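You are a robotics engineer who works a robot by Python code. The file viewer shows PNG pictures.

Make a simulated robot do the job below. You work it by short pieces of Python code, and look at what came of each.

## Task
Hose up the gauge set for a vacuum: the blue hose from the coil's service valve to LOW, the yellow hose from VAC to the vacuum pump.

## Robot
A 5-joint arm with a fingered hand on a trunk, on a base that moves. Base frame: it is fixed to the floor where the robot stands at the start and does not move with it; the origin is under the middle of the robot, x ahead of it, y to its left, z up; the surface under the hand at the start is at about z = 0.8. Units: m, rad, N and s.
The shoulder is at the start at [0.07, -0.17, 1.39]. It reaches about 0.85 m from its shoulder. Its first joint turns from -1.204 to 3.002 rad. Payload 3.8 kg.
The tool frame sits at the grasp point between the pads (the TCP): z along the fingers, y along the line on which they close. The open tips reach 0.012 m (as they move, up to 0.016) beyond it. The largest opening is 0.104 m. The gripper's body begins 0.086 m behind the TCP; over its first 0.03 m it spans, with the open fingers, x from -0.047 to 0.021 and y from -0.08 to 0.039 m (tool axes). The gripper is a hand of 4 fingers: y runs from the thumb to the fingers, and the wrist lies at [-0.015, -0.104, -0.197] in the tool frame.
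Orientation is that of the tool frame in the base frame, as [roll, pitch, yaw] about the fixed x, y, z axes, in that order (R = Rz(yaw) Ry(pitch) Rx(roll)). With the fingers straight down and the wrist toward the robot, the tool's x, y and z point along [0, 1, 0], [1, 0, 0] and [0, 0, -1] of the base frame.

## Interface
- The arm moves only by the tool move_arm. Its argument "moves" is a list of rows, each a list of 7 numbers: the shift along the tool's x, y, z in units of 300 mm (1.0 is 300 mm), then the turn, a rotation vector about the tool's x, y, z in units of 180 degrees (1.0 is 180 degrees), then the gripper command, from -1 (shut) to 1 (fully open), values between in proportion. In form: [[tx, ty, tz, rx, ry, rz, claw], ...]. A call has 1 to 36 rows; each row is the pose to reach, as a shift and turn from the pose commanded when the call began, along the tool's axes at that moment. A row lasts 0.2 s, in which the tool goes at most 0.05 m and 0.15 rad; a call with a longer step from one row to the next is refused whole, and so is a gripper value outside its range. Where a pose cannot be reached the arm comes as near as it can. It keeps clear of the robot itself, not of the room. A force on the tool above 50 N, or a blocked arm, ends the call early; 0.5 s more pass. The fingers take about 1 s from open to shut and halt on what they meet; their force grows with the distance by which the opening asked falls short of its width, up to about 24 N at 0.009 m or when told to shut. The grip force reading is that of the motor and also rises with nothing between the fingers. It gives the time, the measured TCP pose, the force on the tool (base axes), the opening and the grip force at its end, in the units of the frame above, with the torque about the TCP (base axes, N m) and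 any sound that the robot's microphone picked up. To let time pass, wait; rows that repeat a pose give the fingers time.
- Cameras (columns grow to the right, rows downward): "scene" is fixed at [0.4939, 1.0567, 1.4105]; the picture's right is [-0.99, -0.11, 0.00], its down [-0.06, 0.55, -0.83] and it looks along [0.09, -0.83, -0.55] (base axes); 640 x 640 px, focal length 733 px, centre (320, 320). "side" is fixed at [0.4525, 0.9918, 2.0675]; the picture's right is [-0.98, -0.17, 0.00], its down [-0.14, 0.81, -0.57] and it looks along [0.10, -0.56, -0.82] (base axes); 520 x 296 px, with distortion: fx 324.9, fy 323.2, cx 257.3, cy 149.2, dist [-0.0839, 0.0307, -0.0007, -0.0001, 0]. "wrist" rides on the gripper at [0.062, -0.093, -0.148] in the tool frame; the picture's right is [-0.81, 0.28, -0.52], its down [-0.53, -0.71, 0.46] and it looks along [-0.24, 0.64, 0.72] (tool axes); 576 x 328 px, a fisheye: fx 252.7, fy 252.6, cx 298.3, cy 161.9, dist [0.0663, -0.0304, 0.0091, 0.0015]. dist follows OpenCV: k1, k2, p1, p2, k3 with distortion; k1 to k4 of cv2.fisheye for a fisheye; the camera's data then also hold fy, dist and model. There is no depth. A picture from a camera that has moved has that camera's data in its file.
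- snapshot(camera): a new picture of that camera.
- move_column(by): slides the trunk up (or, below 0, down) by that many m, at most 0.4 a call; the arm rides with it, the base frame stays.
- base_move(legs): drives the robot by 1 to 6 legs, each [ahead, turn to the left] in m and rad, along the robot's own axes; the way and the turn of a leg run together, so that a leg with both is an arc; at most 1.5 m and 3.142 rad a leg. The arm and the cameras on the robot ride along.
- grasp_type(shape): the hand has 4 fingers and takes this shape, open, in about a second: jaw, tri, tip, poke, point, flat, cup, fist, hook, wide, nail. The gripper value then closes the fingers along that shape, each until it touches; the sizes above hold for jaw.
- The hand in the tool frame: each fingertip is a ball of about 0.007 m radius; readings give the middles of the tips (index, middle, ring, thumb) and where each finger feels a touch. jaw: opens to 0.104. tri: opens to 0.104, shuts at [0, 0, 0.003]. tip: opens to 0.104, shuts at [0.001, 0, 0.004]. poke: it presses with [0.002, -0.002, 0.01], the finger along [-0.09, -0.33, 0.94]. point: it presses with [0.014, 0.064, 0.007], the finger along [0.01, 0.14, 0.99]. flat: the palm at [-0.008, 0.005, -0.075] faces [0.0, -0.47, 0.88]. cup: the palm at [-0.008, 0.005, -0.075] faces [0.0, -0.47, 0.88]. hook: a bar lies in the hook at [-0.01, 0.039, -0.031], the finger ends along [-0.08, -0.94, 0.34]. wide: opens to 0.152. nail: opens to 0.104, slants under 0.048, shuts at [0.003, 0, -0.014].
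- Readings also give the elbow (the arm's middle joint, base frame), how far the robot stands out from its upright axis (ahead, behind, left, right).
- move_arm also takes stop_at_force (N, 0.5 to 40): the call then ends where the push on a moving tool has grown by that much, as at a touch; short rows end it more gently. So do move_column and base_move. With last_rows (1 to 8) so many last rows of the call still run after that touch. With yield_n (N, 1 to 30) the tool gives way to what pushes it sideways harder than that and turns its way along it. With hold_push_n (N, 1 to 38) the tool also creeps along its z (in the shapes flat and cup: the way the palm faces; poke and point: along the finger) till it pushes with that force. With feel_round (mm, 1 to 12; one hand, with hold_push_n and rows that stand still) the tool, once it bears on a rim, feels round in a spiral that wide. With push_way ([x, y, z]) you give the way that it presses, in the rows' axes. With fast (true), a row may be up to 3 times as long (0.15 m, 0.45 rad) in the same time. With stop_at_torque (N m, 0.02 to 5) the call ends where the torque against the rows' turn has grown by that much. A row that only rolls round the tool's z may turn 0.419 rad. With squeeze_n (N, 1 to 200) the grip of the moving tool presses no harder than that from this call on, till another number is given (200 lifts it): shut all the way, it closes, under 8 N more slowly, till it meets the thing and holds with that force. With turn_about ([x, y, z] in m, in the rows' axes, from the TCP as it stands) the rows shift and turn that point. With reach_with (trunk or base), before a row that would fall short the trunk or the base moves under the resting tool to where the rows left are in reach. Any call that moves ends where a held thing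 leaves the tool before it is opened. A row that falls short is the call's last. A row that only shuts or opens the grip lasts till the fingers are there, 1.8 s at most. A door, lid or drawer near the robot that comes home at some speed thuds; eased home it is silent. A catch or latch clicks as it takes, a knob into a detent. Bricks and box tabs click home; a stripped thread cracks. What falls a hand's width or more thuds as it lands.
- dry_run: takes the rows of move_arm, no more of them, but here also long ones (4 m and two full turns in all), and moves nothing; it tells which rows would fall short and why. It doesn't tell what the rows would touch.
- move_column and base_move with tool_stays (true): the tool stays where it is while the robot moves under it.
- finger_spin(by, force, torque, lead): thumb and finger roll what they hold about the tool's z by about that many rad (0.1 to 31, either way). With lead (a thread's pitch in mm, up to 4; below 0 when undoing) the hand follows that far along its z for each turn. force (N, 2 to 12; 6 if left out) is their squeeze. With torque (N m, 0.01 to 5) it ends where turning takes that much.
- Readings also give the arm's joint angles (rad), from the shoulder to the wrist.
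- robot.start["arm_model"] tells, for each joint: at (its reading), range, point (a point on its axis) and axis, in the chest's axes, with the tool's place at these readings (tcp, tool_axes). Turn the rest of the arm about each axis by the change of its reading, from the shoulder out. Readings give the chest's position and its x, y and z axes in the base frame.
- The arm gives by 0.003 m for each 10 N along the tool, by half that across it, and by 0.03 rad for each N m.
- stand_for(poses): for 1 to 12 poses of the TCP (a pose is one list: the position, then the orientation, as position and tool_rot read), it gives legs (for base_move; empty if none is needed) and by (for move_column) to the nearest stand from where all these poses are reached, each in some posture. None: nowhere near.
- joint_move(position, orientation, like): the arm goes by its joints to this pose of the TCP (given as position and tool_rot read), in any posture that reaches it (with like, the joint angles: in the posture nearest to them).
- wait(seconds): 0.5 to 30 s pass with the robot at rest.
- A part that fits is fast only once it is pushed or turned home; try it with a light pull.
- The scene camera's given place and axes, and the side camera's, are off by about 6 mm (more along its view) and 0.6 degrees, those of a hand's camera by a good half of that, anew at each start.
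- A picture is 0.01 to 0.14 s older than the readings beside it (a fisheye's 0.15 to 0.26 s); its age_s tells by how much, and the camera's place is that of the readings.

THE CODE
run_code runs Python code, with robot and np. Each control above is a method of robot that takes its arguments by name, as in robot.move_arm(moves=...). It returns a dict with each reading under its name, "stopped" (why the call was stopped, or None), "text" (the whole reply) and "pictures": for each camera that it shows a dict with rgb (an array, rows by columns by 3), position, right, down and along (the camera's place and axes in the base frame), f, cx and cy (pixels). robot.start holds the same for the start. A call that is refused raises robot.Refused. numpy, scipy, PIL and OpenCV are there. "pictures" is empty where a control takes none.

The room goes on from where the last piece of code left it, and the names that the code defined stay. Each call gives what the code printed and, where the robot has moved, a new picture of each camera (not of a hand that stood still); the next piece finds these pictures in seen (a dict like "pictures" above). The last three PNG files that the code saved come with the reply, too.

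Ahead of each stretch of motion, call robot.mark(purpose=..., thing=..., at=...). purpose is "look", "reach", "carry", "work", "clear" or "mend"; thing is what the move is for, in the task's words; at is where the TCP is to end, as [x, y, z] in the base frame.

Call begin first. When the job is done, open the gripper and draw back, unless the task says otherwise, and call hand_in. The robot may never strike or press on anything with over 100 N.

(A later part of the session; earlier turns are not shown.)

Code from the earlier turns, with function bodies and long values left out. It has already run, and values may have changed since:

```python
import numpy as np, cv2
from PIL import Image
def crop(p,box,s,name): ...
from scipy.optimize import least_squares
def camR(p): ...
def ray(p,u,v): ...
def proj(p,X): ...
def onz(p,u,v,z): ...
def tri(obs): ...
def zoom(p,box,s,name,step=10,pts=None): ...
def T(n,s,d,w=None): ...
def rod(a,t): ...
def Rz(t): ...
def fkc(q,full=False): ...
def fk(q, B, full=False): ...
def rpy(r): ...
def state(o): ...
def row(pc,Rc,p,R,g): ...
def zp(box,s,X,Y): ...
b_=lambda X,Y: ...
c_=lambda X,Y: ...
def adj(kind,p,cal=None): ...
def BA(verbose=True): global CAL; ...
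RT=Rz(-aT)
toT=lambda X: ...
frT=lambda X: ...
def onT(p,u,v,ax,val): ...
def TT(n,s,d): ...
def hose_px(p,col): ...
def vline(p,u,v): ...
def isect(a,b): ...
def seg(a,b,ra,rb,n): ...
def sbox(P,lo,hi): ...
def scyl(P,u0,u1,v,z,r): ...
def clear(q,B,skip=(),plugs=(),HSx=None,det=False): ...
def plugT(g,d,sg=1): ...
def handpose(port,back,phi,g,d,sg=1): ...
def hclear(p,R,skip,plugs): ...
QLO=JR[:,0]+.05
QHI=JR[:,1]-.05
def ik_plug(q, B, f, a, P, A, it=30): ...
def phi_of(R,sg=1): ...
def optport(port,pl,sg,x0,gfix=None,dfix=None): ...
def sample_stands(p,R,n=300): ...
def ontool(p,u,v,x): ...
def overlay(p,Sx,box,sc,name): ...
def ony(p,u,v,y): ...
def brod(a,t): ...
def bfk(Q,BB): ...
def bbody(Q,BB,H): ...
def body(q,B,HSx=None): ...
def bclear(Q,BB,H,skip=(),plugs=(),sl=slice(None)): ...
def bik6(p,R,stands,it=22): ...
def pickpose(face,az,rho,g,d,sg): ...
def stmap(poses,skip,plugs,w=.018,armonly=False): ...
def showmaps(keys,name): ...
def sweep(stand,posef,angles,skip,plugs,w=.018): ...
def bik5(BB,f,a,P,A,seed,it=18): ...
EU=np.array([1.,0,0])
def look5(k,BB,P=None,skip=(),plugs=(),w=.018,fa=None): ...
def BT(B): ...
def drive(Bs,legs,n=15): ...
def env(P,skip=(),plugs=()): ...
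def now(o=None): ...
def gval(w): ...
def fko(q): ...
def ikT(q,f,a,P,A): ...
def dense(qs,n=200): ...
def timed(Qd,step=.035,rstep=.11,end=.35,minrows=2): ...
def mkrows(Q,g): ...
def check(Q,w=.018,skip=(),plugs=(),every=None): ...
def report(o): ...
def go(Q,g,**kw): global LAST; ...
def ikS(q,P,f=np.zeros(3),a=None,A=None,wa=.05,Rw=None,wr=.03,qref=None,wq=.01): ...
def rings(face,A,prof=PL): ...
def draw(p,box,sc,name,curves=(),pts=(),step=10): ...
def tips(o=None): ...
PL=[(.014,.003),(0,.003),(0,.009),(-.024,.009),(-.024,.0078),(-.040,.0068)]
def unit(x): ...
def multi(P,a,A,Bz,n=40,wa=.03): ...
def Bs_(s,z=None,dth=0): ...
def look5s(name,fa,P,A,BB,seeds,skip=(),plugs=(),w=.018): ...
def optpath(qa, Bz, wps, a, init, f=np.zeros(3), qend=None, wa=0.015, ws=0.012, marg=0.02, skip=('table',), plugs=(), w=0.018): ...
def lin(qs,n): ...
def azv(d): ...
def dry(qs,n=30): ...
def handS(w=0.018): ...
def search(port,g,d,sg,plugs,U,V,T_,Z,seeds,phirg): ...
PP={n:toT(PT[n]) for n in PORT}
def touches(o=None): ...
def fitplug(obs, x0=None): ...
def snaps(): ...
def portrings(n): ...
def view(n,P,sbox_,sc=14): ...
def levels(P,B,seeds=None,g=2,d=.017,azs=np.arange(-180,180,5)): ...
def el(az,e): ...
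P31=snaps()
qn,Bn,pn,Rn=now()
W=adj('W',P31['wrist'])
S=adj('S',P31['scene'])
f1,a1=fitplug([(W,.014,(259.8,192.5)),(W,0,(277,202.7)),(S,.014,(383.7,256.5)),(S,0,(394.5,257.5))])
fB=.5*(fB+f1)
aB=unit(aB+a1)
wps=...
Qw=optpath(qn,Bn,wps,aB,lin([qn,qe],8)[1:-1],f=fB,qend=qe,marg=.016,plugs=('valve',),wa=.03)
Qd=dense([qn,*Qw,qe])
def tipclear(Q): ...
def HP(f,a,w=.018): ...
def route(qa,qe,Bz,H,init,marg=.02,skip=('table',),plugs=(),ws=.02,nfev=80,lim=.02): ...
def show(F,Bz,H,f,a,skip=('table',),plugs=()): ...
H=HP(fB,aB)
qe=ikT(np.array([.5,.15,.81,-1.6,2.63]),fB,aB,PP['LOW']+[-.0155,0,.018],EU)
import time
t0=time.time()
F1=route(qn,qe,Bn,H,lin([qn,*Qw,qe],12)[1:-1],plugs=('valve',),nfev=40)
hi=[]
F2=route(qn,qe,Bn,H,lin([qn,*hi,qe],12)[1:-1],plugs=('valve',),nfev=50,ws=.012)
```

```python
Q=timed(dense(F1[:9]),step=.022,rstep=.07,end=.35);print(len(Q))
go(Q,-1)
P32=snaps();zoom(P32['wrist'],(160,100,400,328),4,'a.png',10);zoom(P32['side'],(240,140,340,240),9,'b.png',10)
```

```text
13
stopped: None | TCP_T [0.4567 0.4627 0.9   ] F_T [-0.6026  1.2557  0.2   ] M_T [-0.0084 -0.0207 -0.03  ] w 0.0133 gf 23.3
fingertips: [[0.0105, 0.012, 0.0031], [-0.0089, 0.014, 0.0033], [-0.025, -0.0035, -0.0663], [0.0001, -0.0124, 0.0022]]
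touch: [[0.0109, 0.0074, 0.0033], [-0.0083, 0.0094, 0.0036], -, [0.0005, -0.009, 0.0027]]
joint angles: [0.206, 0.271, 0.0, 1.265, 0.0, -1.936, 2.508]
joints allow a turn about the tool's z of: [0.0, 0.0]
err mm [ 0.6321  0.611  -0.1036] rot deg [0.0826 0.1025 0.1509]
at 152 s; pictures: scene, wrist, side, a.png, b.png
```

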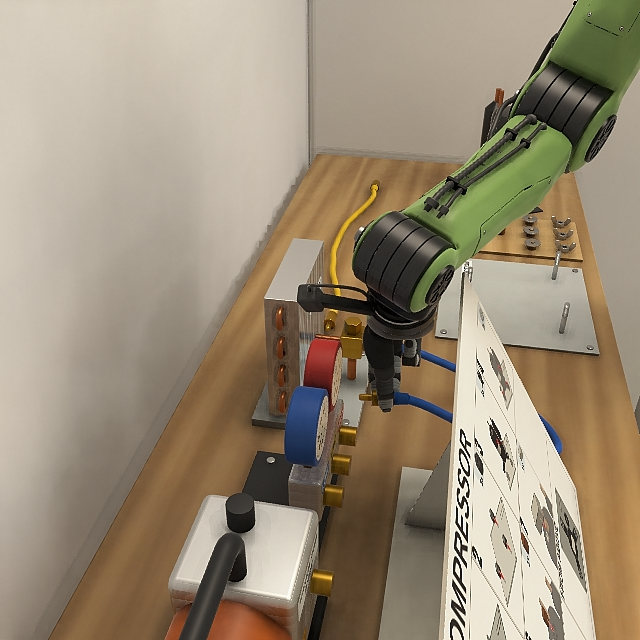

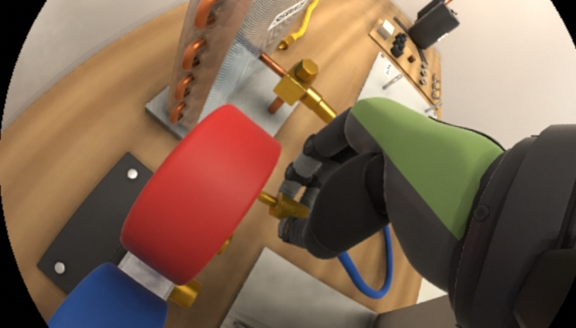

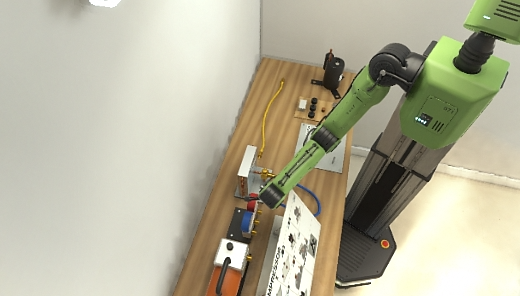

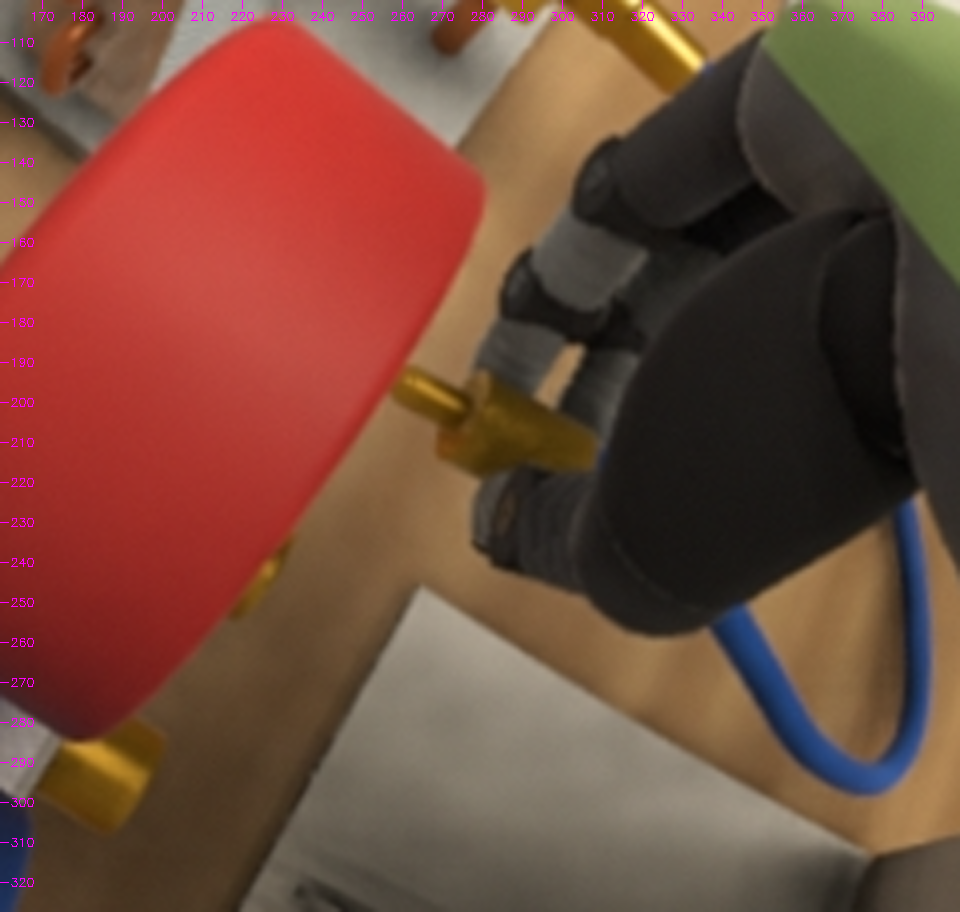

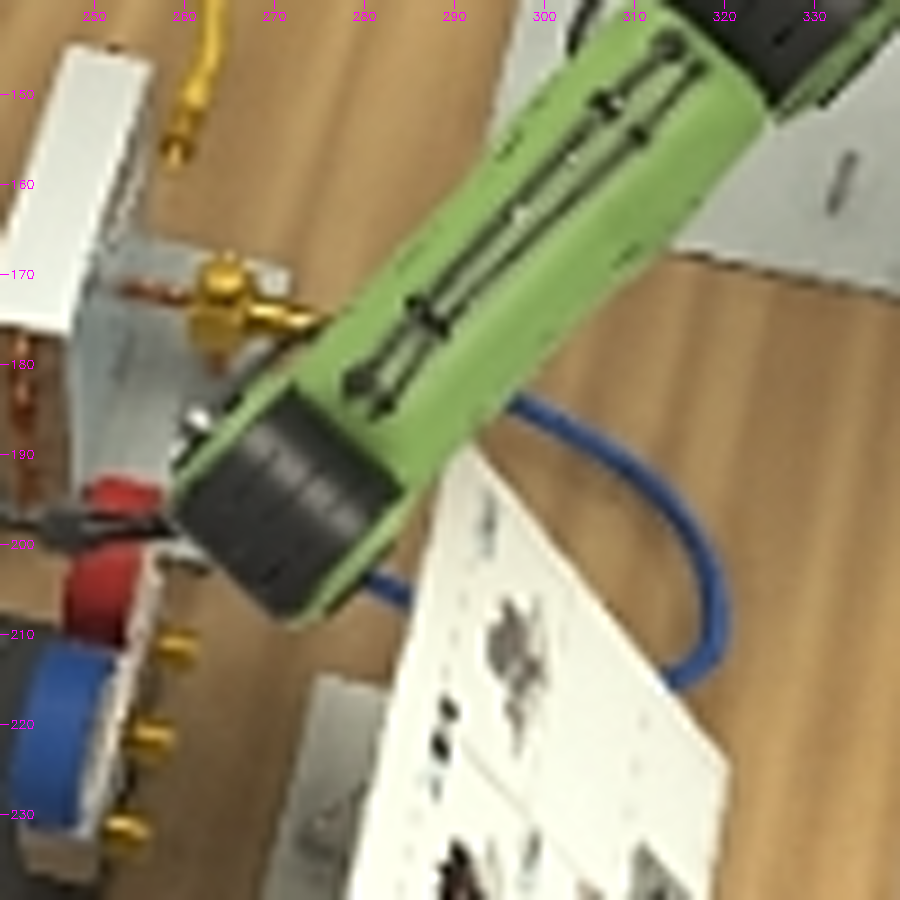

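```python
qn,Bn,pn,Rn=now();W=adj('W',P32['wrist']);S=adj('S',P32['scene'])
c=rings(pn+Rn@fB,Rn@aB,PL[:4])+portrings('VAC')+portrings('HIGH')+portrings('LOW')
draw(W,(160,180,320,320),7,'a.png',c,step=10);draw(S,(320,380,420,520),7,'b.png',c,step=5)
```

```text
at 152 s; pictures: a.png, b.png
```

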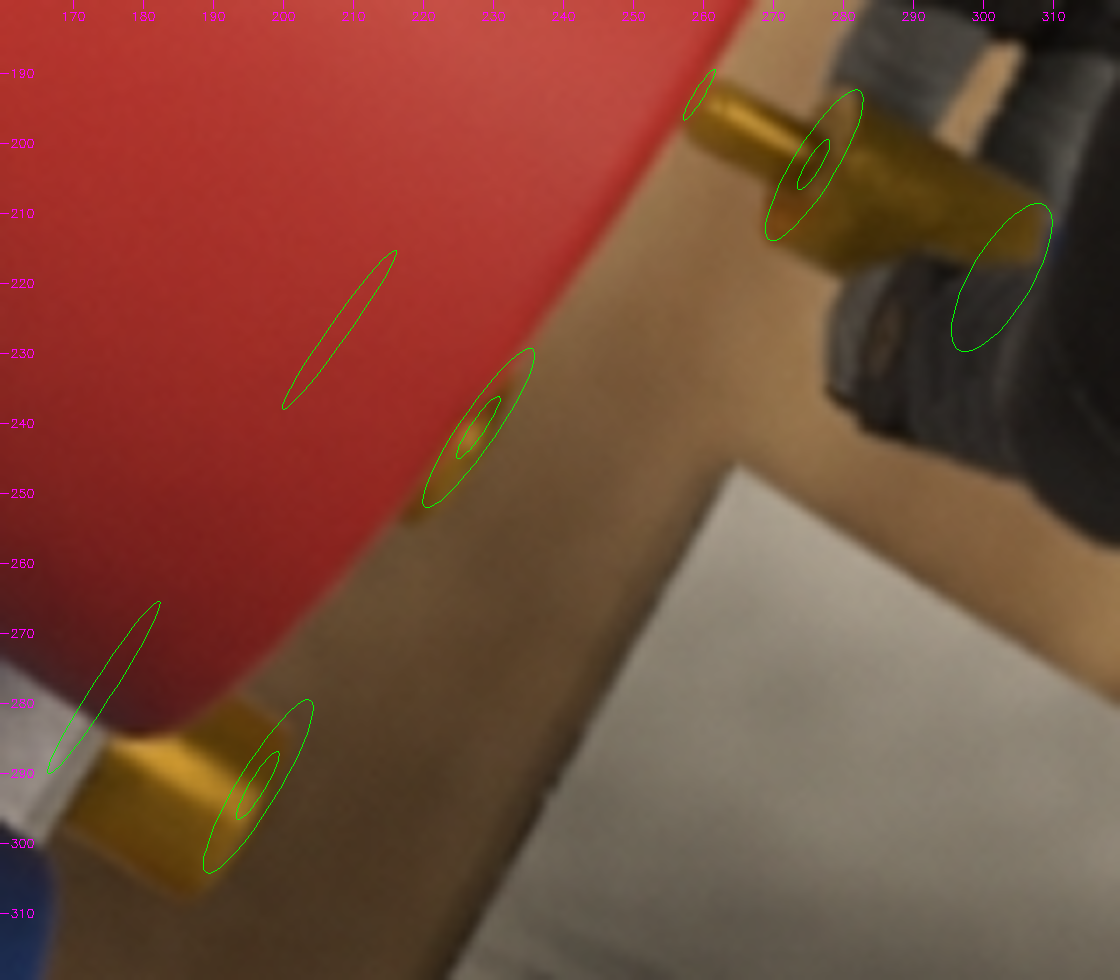

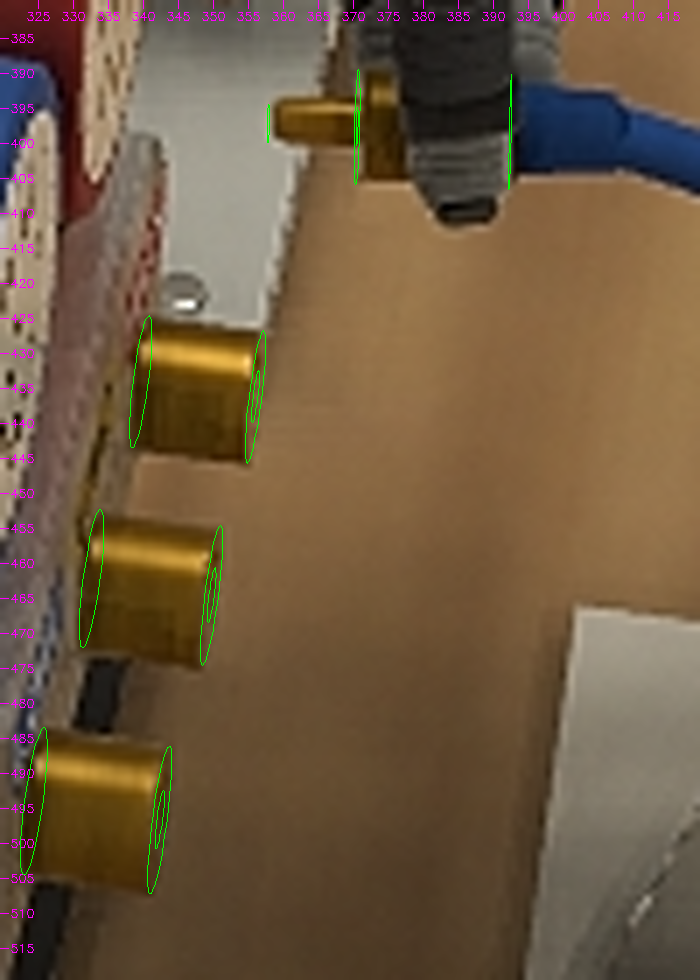

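```python
sv_=proj(S,frT(PP['VAC']));sh_=proj(S,frT(PP['HIGH']));print(sv_,sh_)
Xv,e=tri([(W,194,296.2),(S,*sv_)]);Xv=toT(Xv);print('VAC',Xv,e,Xv-PP['VAC'])
Xh,e=tri([(W,225.5,244.5),(S,*sh_)]);Xh=toT(Xh);print('HIGH',Xh,e,Xh-PP['HIGH'])
f1,a1=fitplug([(W,.014,(258.8,195)),(W,0,(275.3,204)),(S,.014,(358.5,397)),(S,0,(371,397.6)),(S,-.04,(408,398.3))])
print(fB,aB,pn+Rn@f1,Rn@a1)
# camera pose as read with the picture against the pose from the readings
Rw=camR(P32['wrist']);print(np.round(Rn.T@(toT(P32['wrist']['position'])-pn),4),np.round(Rn.T@RT.T@Rw,3))
```

```text
[349.6749 464.4672] [355.9326 436.1212]
VAC [0.4809 0.5471 0.8732] [array([0.5, 0.1]), array([-0.4,  0.1])] [-0.0001  0.0033  0.0031]
HIGH [0.4811 0.5039 0.8732] [array([0.7, 0.2]), array([-0.5,  0.2])] [-0.      0.0039  0.0033]
f [0.0144 0.0002 0.0032] a [ 0.9992 -0.0389 -0.0082] res [ 0.4 -0.1  0.6  0.2 -0.5  0.5 -0.2  0.1 -0.7  0. ]
[0.0148 0.0012 0.0036] [0.9999 0.0135 0.0045] [0.4708 0.4643 0.8962] [ 0.9905  0.1345 -0.028 ]
[ 0.0635 -0.0924 -0.1484] [[-0.81  -0.533 -0.244]
 [ 0.275 -0.714  0.644]
 [-0.518  0.455  0.725]]
at 152 s; pictures: none, as the robot has not moved
```

```python
fB,aB=f1,a1;OFF=np.array([0,.0035,.0032]);ML=PP['LOW']+OFF;H=HP(fB,aB)
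qe=ikT(np.array([.5,.15,.81,-1.6,2.63]),fB,aB,ML+[-.0165,0,.018],el(0,-1))
F3=route(qn,qe,Bn,H,lin([qn,F1[9],F1[10],qe],7)[1:-1],plugs=('valve',),nfev=40);show(F3,Bn,H,fB,aB,plugs=('valve',))
Q=timed(dense(F3),step=.013,rstep=.05,end=.35);print(len(Q))
go(Q,-1)
P33=snaps();qn,Bn,pn,Rn=now();W=adj('W',P33['wrist']);S=adj('S',P33['scene'])
c=rings(pn+Rn@fB,Rn@aB,PL[:4])+rings(ML,-EU,[(0,.01),(0,.004),(-.018,.01)])
draw(W,(200,130,340,270),7,'a.png',c,step=10);draw(S,(315,440,415,530),11,'b.png',c,step=5)
```

```text
[0.472 0.465 0.897] [ 0.21  0.27  1.26 -1.94  2.51] a [ 0.99  0.14 -0.03] z [-0.05  0.12 -0.99] [(0.0161, 'mani', 49), (0.0176, 'board', 53)]
   [0.467 0.501 0.903] [ 0.29  0.24  1.2  -1.93  2.52] a [ 0.99  0.12 -0.04] z [-0.07  0.16 -0.99] [(0.0173, 'board', 43), (0.018, 'pHIGH', 49)]
   [0.467 0.534 0.91 ] [ 0.36  0.21  1.13 -1.9   2.54] a [ 0.99  0.1  -0.04] z [-0.07  0.2  -0.98] [(0.0184, 'board', 42), (0.0189, 'mani', 49)]
   [0.468 0.563 0.915] [ 0.43  0.19  1.06 -1.86  2.57] a [ 1.    0.08 -0.03] z [-0.06  0.24 -0.97] [(0.0186, 'board', 41), (0.0189, 'mani', 49)]
   [0.469 0.586 0.916] [ 0.48  0.17  0.98 -1.82  2.59] a [ 1.    0.06 -0.02] z [-0.05  0.27 -0.96] [(0.0183, 'board', 41), (0.0188, 'mani', 49)]
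   [0.468 0.599 0.91 ] [ 0.52  0.16  0.91 -1.76  2.63] a [ 1.    0.04 -0.02] z [-0.04  0.29 -0.96] [(0.0181, 'board', 42), (0.0181, 'mani', 49)]
   [0.466 0.592 0.892] [ 0.53  0.15  0.82 -1.7   2.66] a [ 1.    0.   -0.02] z [-0.03  0.28 -0.96] [(0.0083, 'pLOW', 49), (0.0171, 'board', 43)]
min 0.008315886561713275
15
stopped: None | TCP_T [0.4523 0.5912 0.8945] F_T [-0.0997 -0.008   0.6   ] M_T [-0.0124  0.0291  0.05  ] w 0.0136 gf 23.8
fingertips: [[0.0093, 0.0117, 0.0035], [-0.0089, 0.0131, 0.0036], [-0.025, -0.0035, -0.0663], [0.0001, -0.0124, 0.0022]]
touch: [[0.0091, 0.0087, 0.0029], [-0.0079, 0.0087, 0.0033], -, [0.0006, -0.0096, 0.002]]
joint angles: [0.531, 0.155, 0.0, 0.819, 0.0, -1.7, 2.665]
joints allow a turn about the tool's z of: [0.0, 0.0]
err mm [ 2.0373 -0.6161 -0.2698] rot deg [-0.1769 -0.0036 -0.2555]
at 156 s; pictures: scene, wrist, side, a.png, b.png
```

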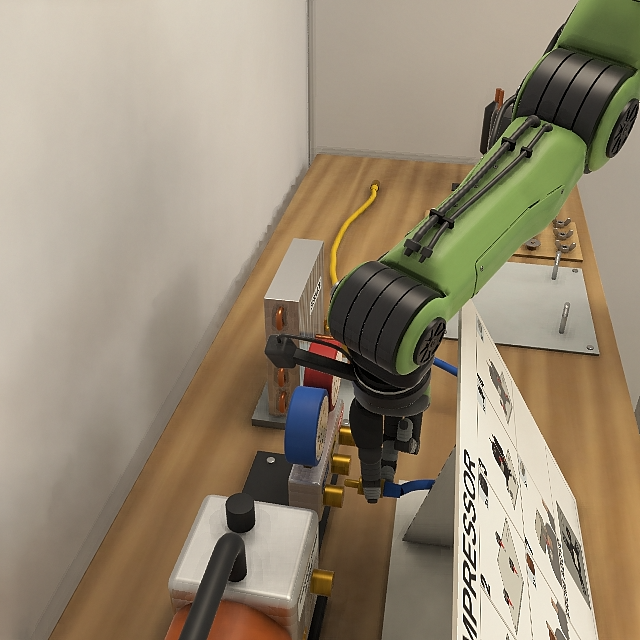

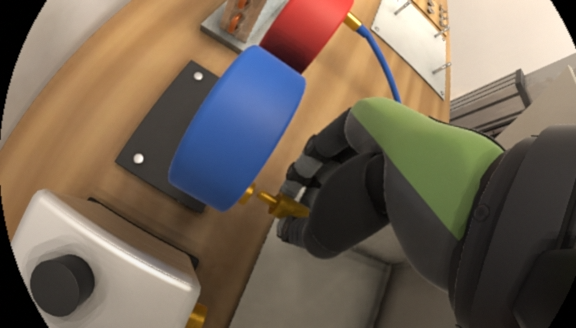

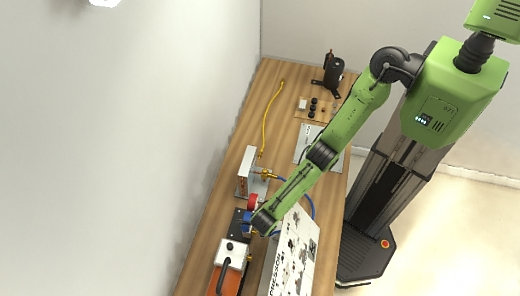

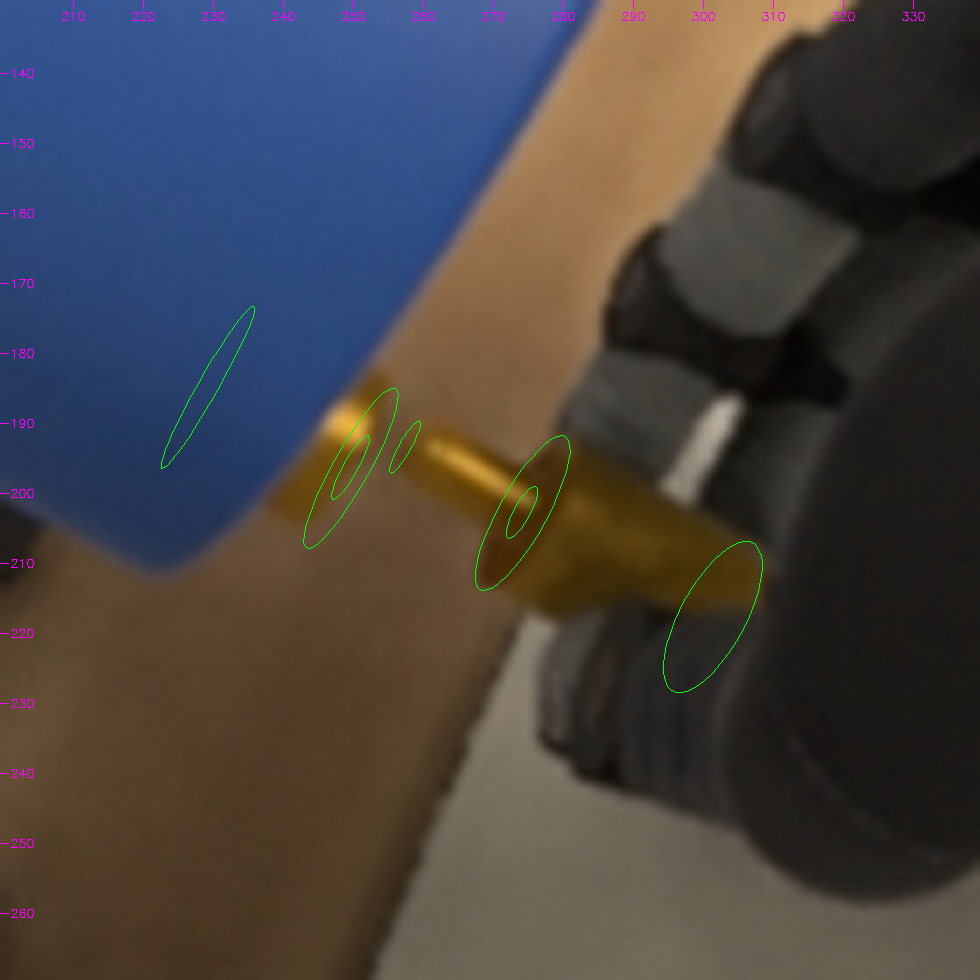

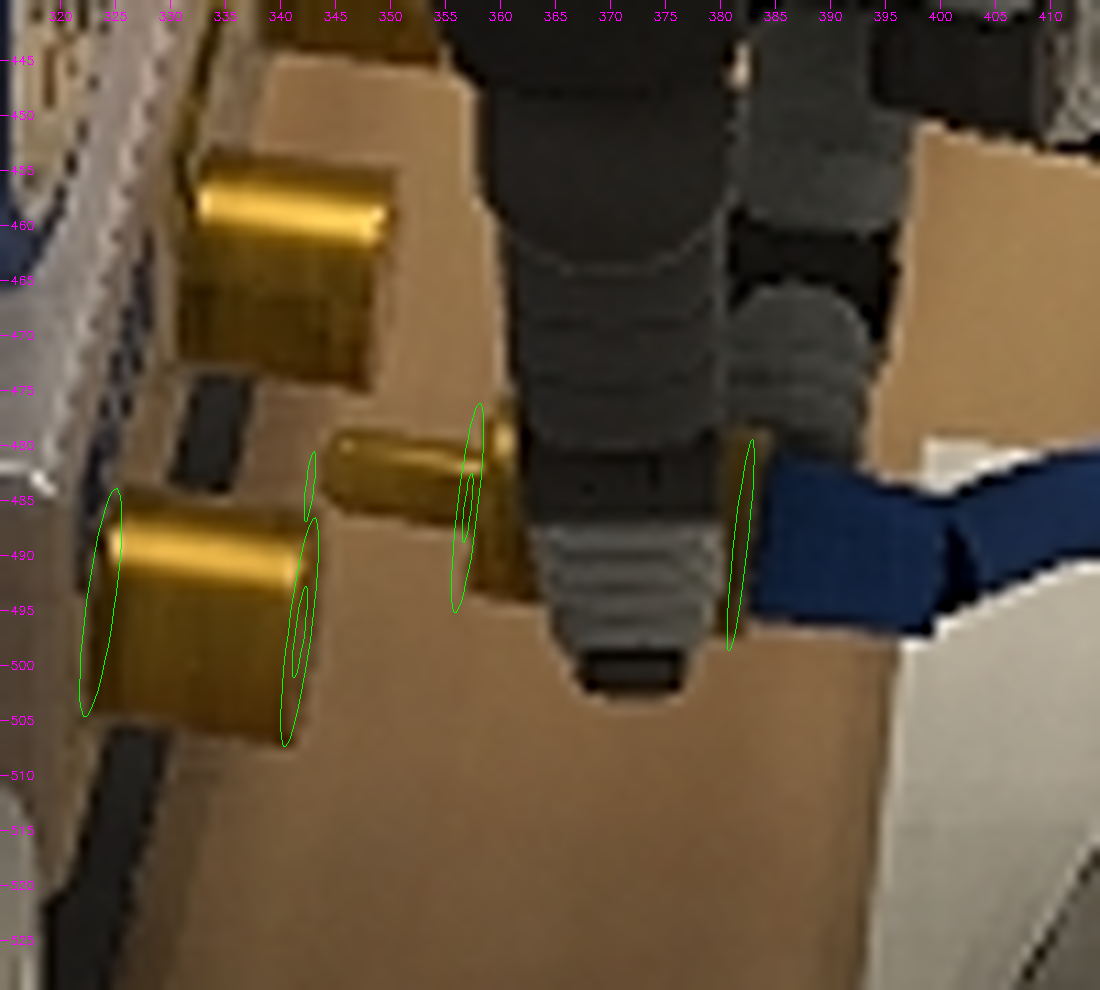

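```python
def pair(box,cam,sc,name,Ps):
    ims=[]
    for P in Ps:
        zoom(P[cam],box,sc,'t.png',10);ims.append(np.array(Image.open('t.png')))
    Image.fromarray(np.hstack(ims)).save(name)
pair((380,240,620,640),'scene',3,'a.png',[P32,P33]);pair((250,170,340,296),'side',8,'b.png',[P32,P33])
zoom(P33['wrist'],(230,200,480,328),5,'c.png',10)
S0=adj('S',P32['scene']);print(onT(S0,402,467,2,.8075),onT(S,398.5,479.3,2,.8075))
```

```text
[0.43   0.4735 0.8075] [0.432  0.4935 0.8075]
at 156 s; pictures: t.png, b.png, c.png
```

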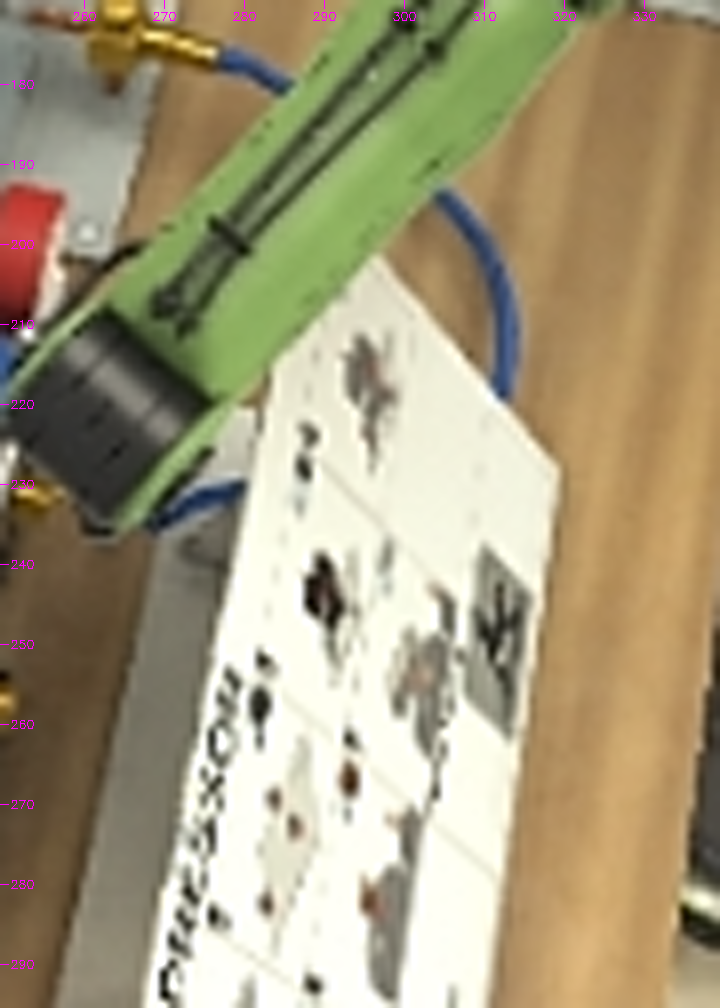

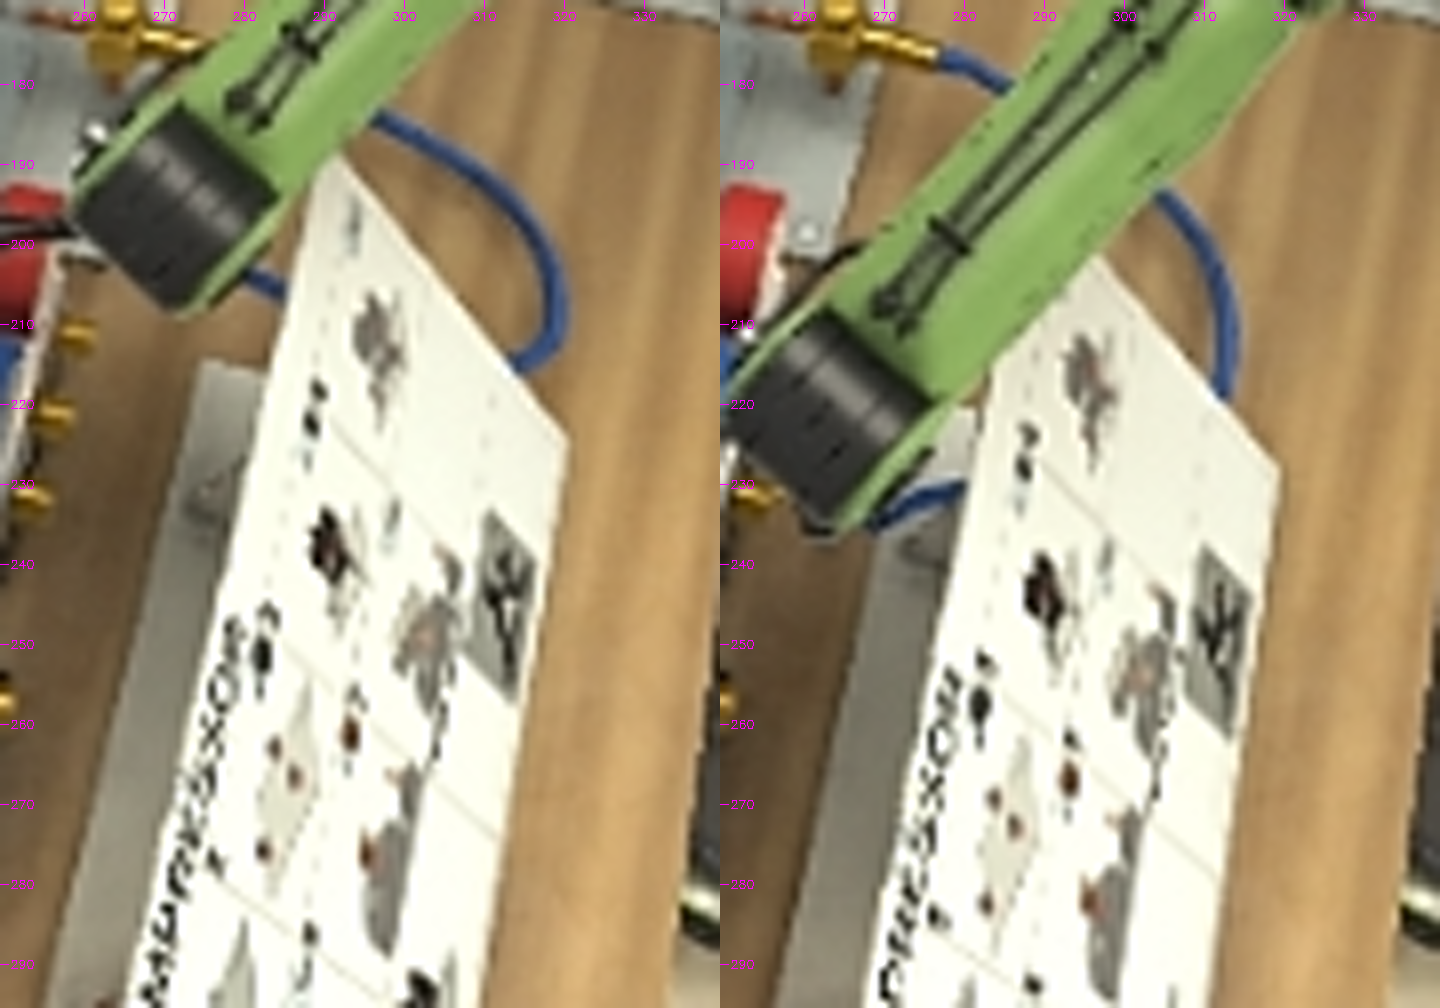

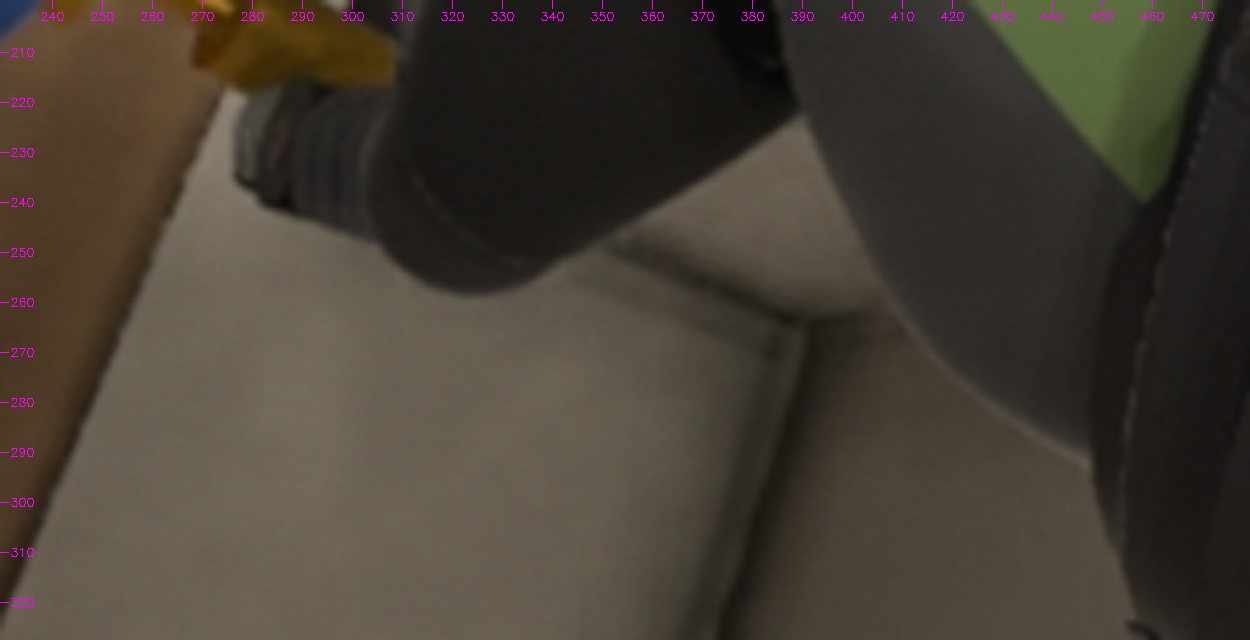

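```python
pair((380,230,540,420),'scene',5,'a.png',[P32,P33])
Sx,p,R=body(qn,Bn,H);E=env(Sx[:,:3]);dd=E['board']-Sx[:,3];print([(int(i),round(dd[i],3)) for i in np.argsort(dd)[:10]])
# along the executed path
for q in Q:
    Sx,p,R=body(q,Bn,H);E=env(Sx[:,:3]);k=len(H)
    print(np.round(p,3),'board arm',np.round((E['board']-Sx[:,3])[k:k+10].min(),3),'hand',np.round((E['board']-Sx[:,3])[:k].min(),3),'gusset',np.round((E['gus']-Sx[:,3]).min(),3))
```

```text
[(43, np.float64(0.018)), (44, np.float64(0.021)), (42, np.float64(0.022)), (53, np.float64(0.024)), (41, np.float64(0.026)), (57, np.float64(0.031)), (40, np.float64(0.033)), (56, np.float64(0.035)), (54, np.float64(0.035)), (58, np.float64(0.036))]
[0.457 0.468 0.902] board arm 0.019 hand 0.018 gusset 0.062
[0.456 0.477 0.903] board arm 0.02 hand 0.017 gusset 0.062
[0.454 0.488 0.905] board arm 0.023 hand 0.017 gusset 0.06
[0.453 0.5   0.907] board arm 0.026 hand 0.017 gusset 0.055
[0.453 0.512 0.91 ] board arm 0.029 hand 0.018 gusset 0.046
[0.453 0.524 0.912] board arm 0.033 hand 0.018 gusset 0.039
[0.453 0.536 0.914] board arm 0.036 hand 0.018 gusset 0.034
[0.453 0.548 0.917] board arm 0.039 hand 0.019 gusset 0.033
[0.454 0.56  0.918] board arm 0.041 hand 0.019 gusset 0.034
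[0.454 0.572 0.92 ] board arm 0.044 hand 0.018 gusset 0.038
[0.454 0.584 0.92 ] board arm 0.045 hand 0.018 gusset 0.035
[0.454 0.596 0.917] board arm 0.043 hand 0.018 gusset 0.033
[0.453 0.597 0.907] board arm 0.034 hand 0.018 gusset 0.028
[0.452 0.594 0.9  ] board arm 0.028 hand 0.017 gusset 0.024
[0.451 0.592 0.895] board arm 0.024 hand 0.017 gusset 0.022
at 156 s; pictures: t.png, a.png
```

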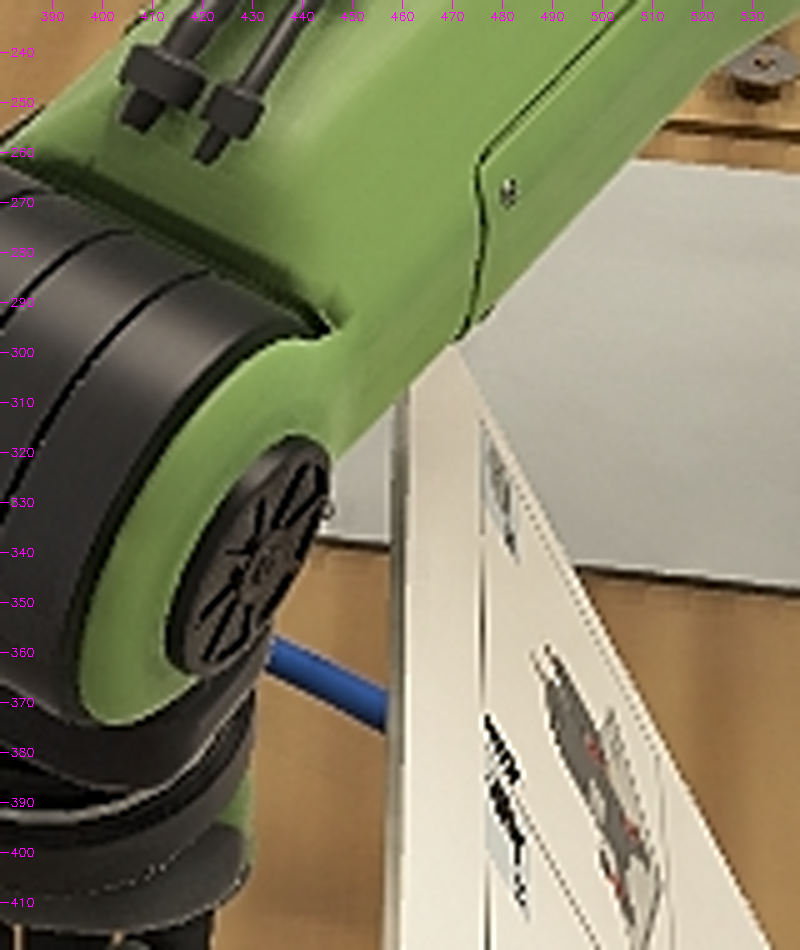

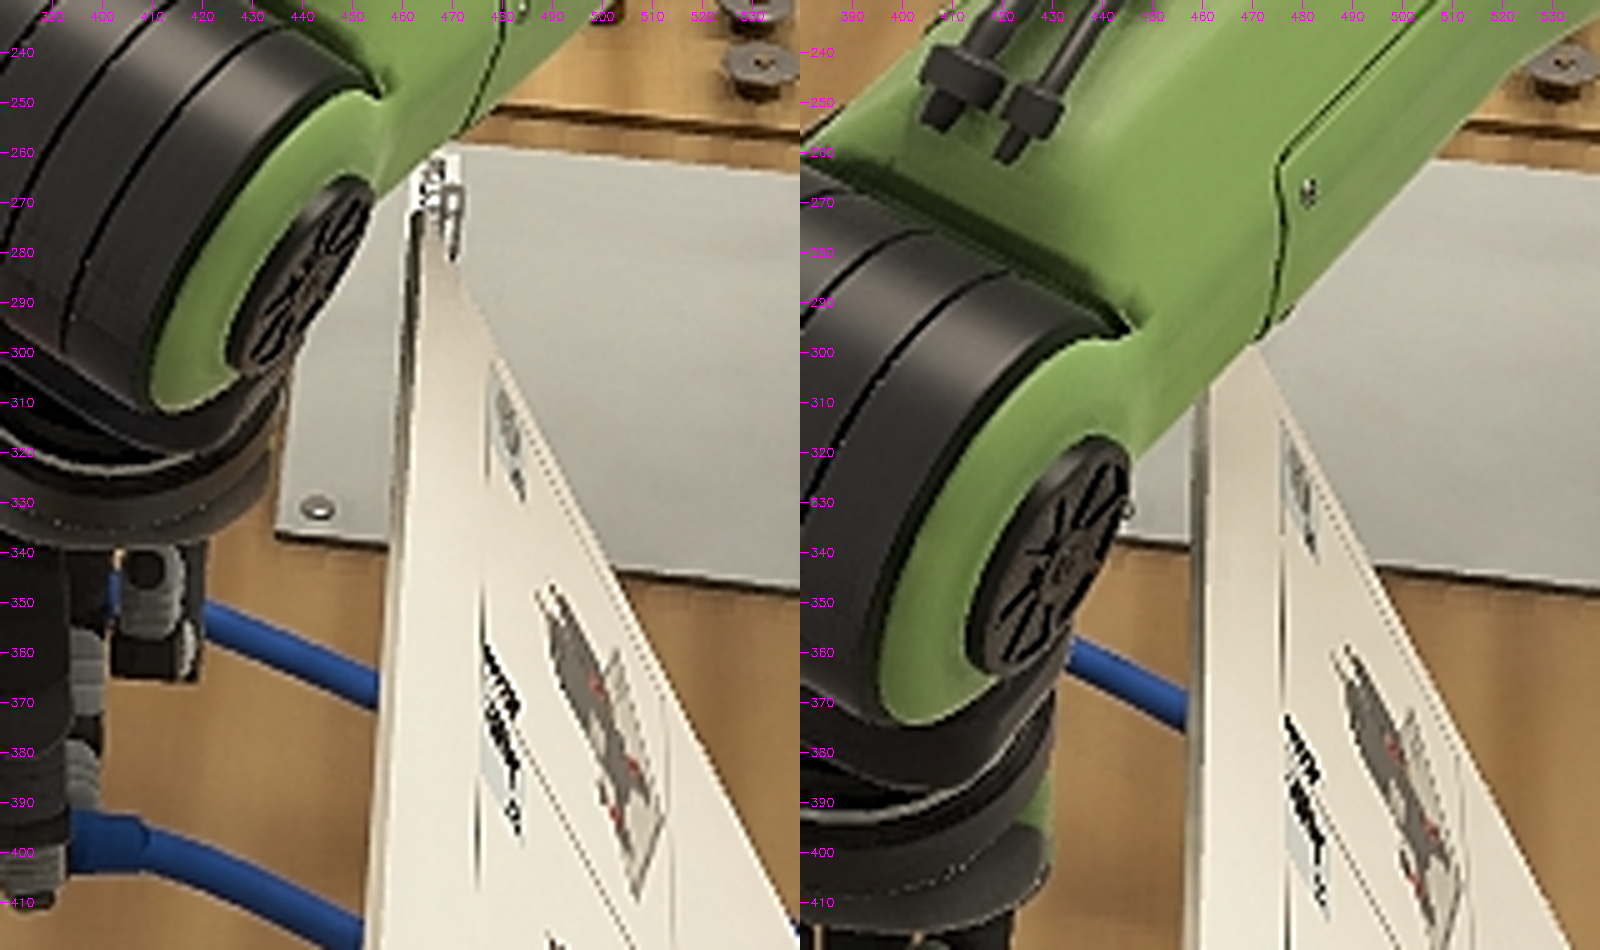

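```python
draw(W,(230,170,290,225),18,'a.png',[],step=5);zoom(P33['scene'],(380,440,480,560),9,'b.png',10)
M,e=tri([(W,248.7,194.5),(S,341.7,497)]);M=toT(M);print('mouth',M,e)
X,e=tri([(W,258,193.3),(S,344.3,482.3)]);X=toT(X);print('tip',X,e,'diff mm',(M-X)*1e3)
f1,a1=fitplug([(W,.014,(258,193.3)),(W,0,(274.3,202.5)),(S,.014,(344.3,482.3)),(S,0,(358,485)),(S,-.04,(400.5,490.8))]);print(pn+Rn@(f1+a1*.014),Rn@a1)
```

```text
mouth [0.4816 0.5905 0.8712] [array([0.4, 0. ]), array([-0.3,  0.1])]
tip [0.4798 0.5909 0.8919] [array([ 1.1, -0. ]), array([-0.7,  0.3])] diff mm [  1.8245  -0.3889 -20.7439]
f [0.0137 0.0007 0.0028] a [ 0.9978 -0.0613 -0.0248] res [ 0.7  0.   1.  -0.1 -0.8  0.8 -0.1  0.1 -1.1  0.1]
[0.4799 0.5909 0.8912] [0.9999 0.0124 0.0047]
at 156 s; pictures: a.png, b.png
```

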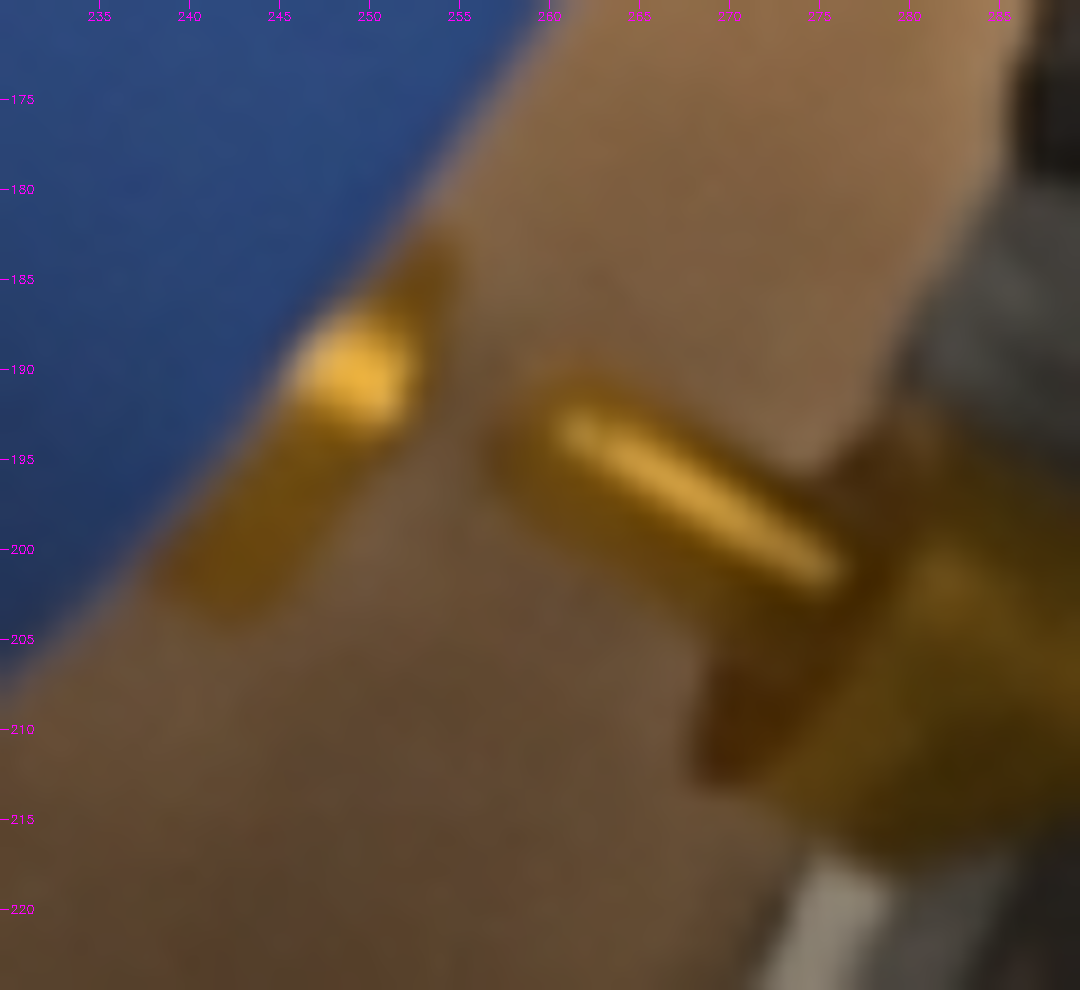

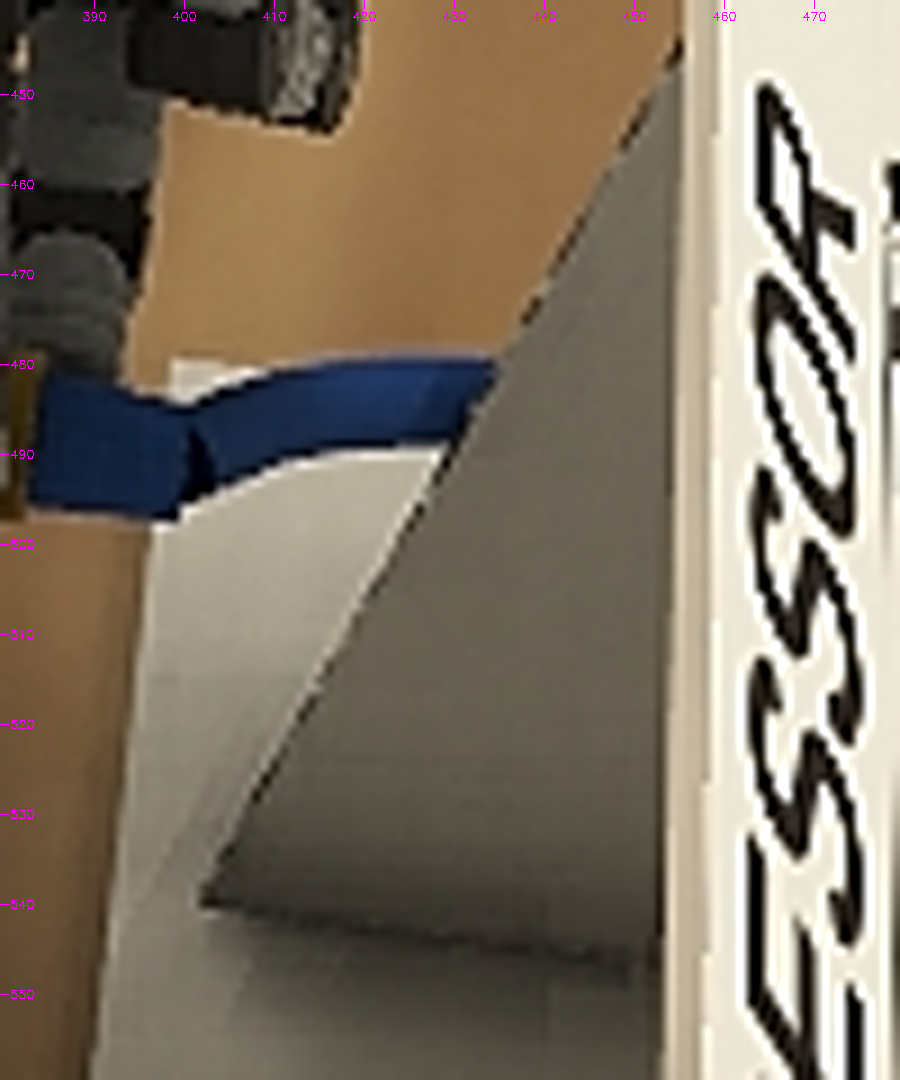

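```python
fB,aB=f1,a1;F0=pn+Rn@fB
q1=ikT(qn,fB,aB,F0+[-.001,-.0002,-.008],EU);q2=ikT(q1,fB,aB,F0+[-.001,-.0004,-.0205],EU)
Q=timed(dense([qn,q1,q2]),step=.005,rstep=.03,end=.4);H=HP(fB,aB);print([clear(q,Bn,('table','LOW'),('valve',),H,True)[:2] for q in Q[-1:]])
go(Q,-1,stop_at_force=5)
P34=snaps();qn,Bn,pn,Rn=now();W=adj('W',P34['wrist']);S=adj('S',P34['scene'])
draw(W,(230,165,310,235),14,'a.png',[],step=5);draw(S,(315,460,405,530),12,'b.png',[],step=5)
```

```text
[[(0.0114, 'board', 53), (0.0152, 'gus', 29)]]
stopped: None | TCP_T [0.4499 0.591  0.8737] F_T [ 0.6863 -1.0483 -0.3   ] M_T [-0.0223  0.0283  0.03  ] w 0.0136 gf 24.1
fingertips: [[0.0093, 0.0117, 0.0035], [-0.0089, 0.0131, 0.0036], [-0.025, -0.0035, -0.0663], [0.0001, -0.0124, 0.0022]]
touch: [[0.0089, 0.008, 0.0028], [-0.0082, 0.009, 0.0027], -, [0.0006, -0.0095, 0.0012]]
joint angles: [0.569, 0.148, 0.0, 0.677, 0.0, -1.595, 2.674]
joints allow a turn about the tool's z of: [0.0, 0.0]
err mm [-1.5142  0.0342 -0.3644] rot deg [ 0.2462 -0.0561  0.2427]
at 158 s; pictures: scene, wrist, side, a.png, b.png
```

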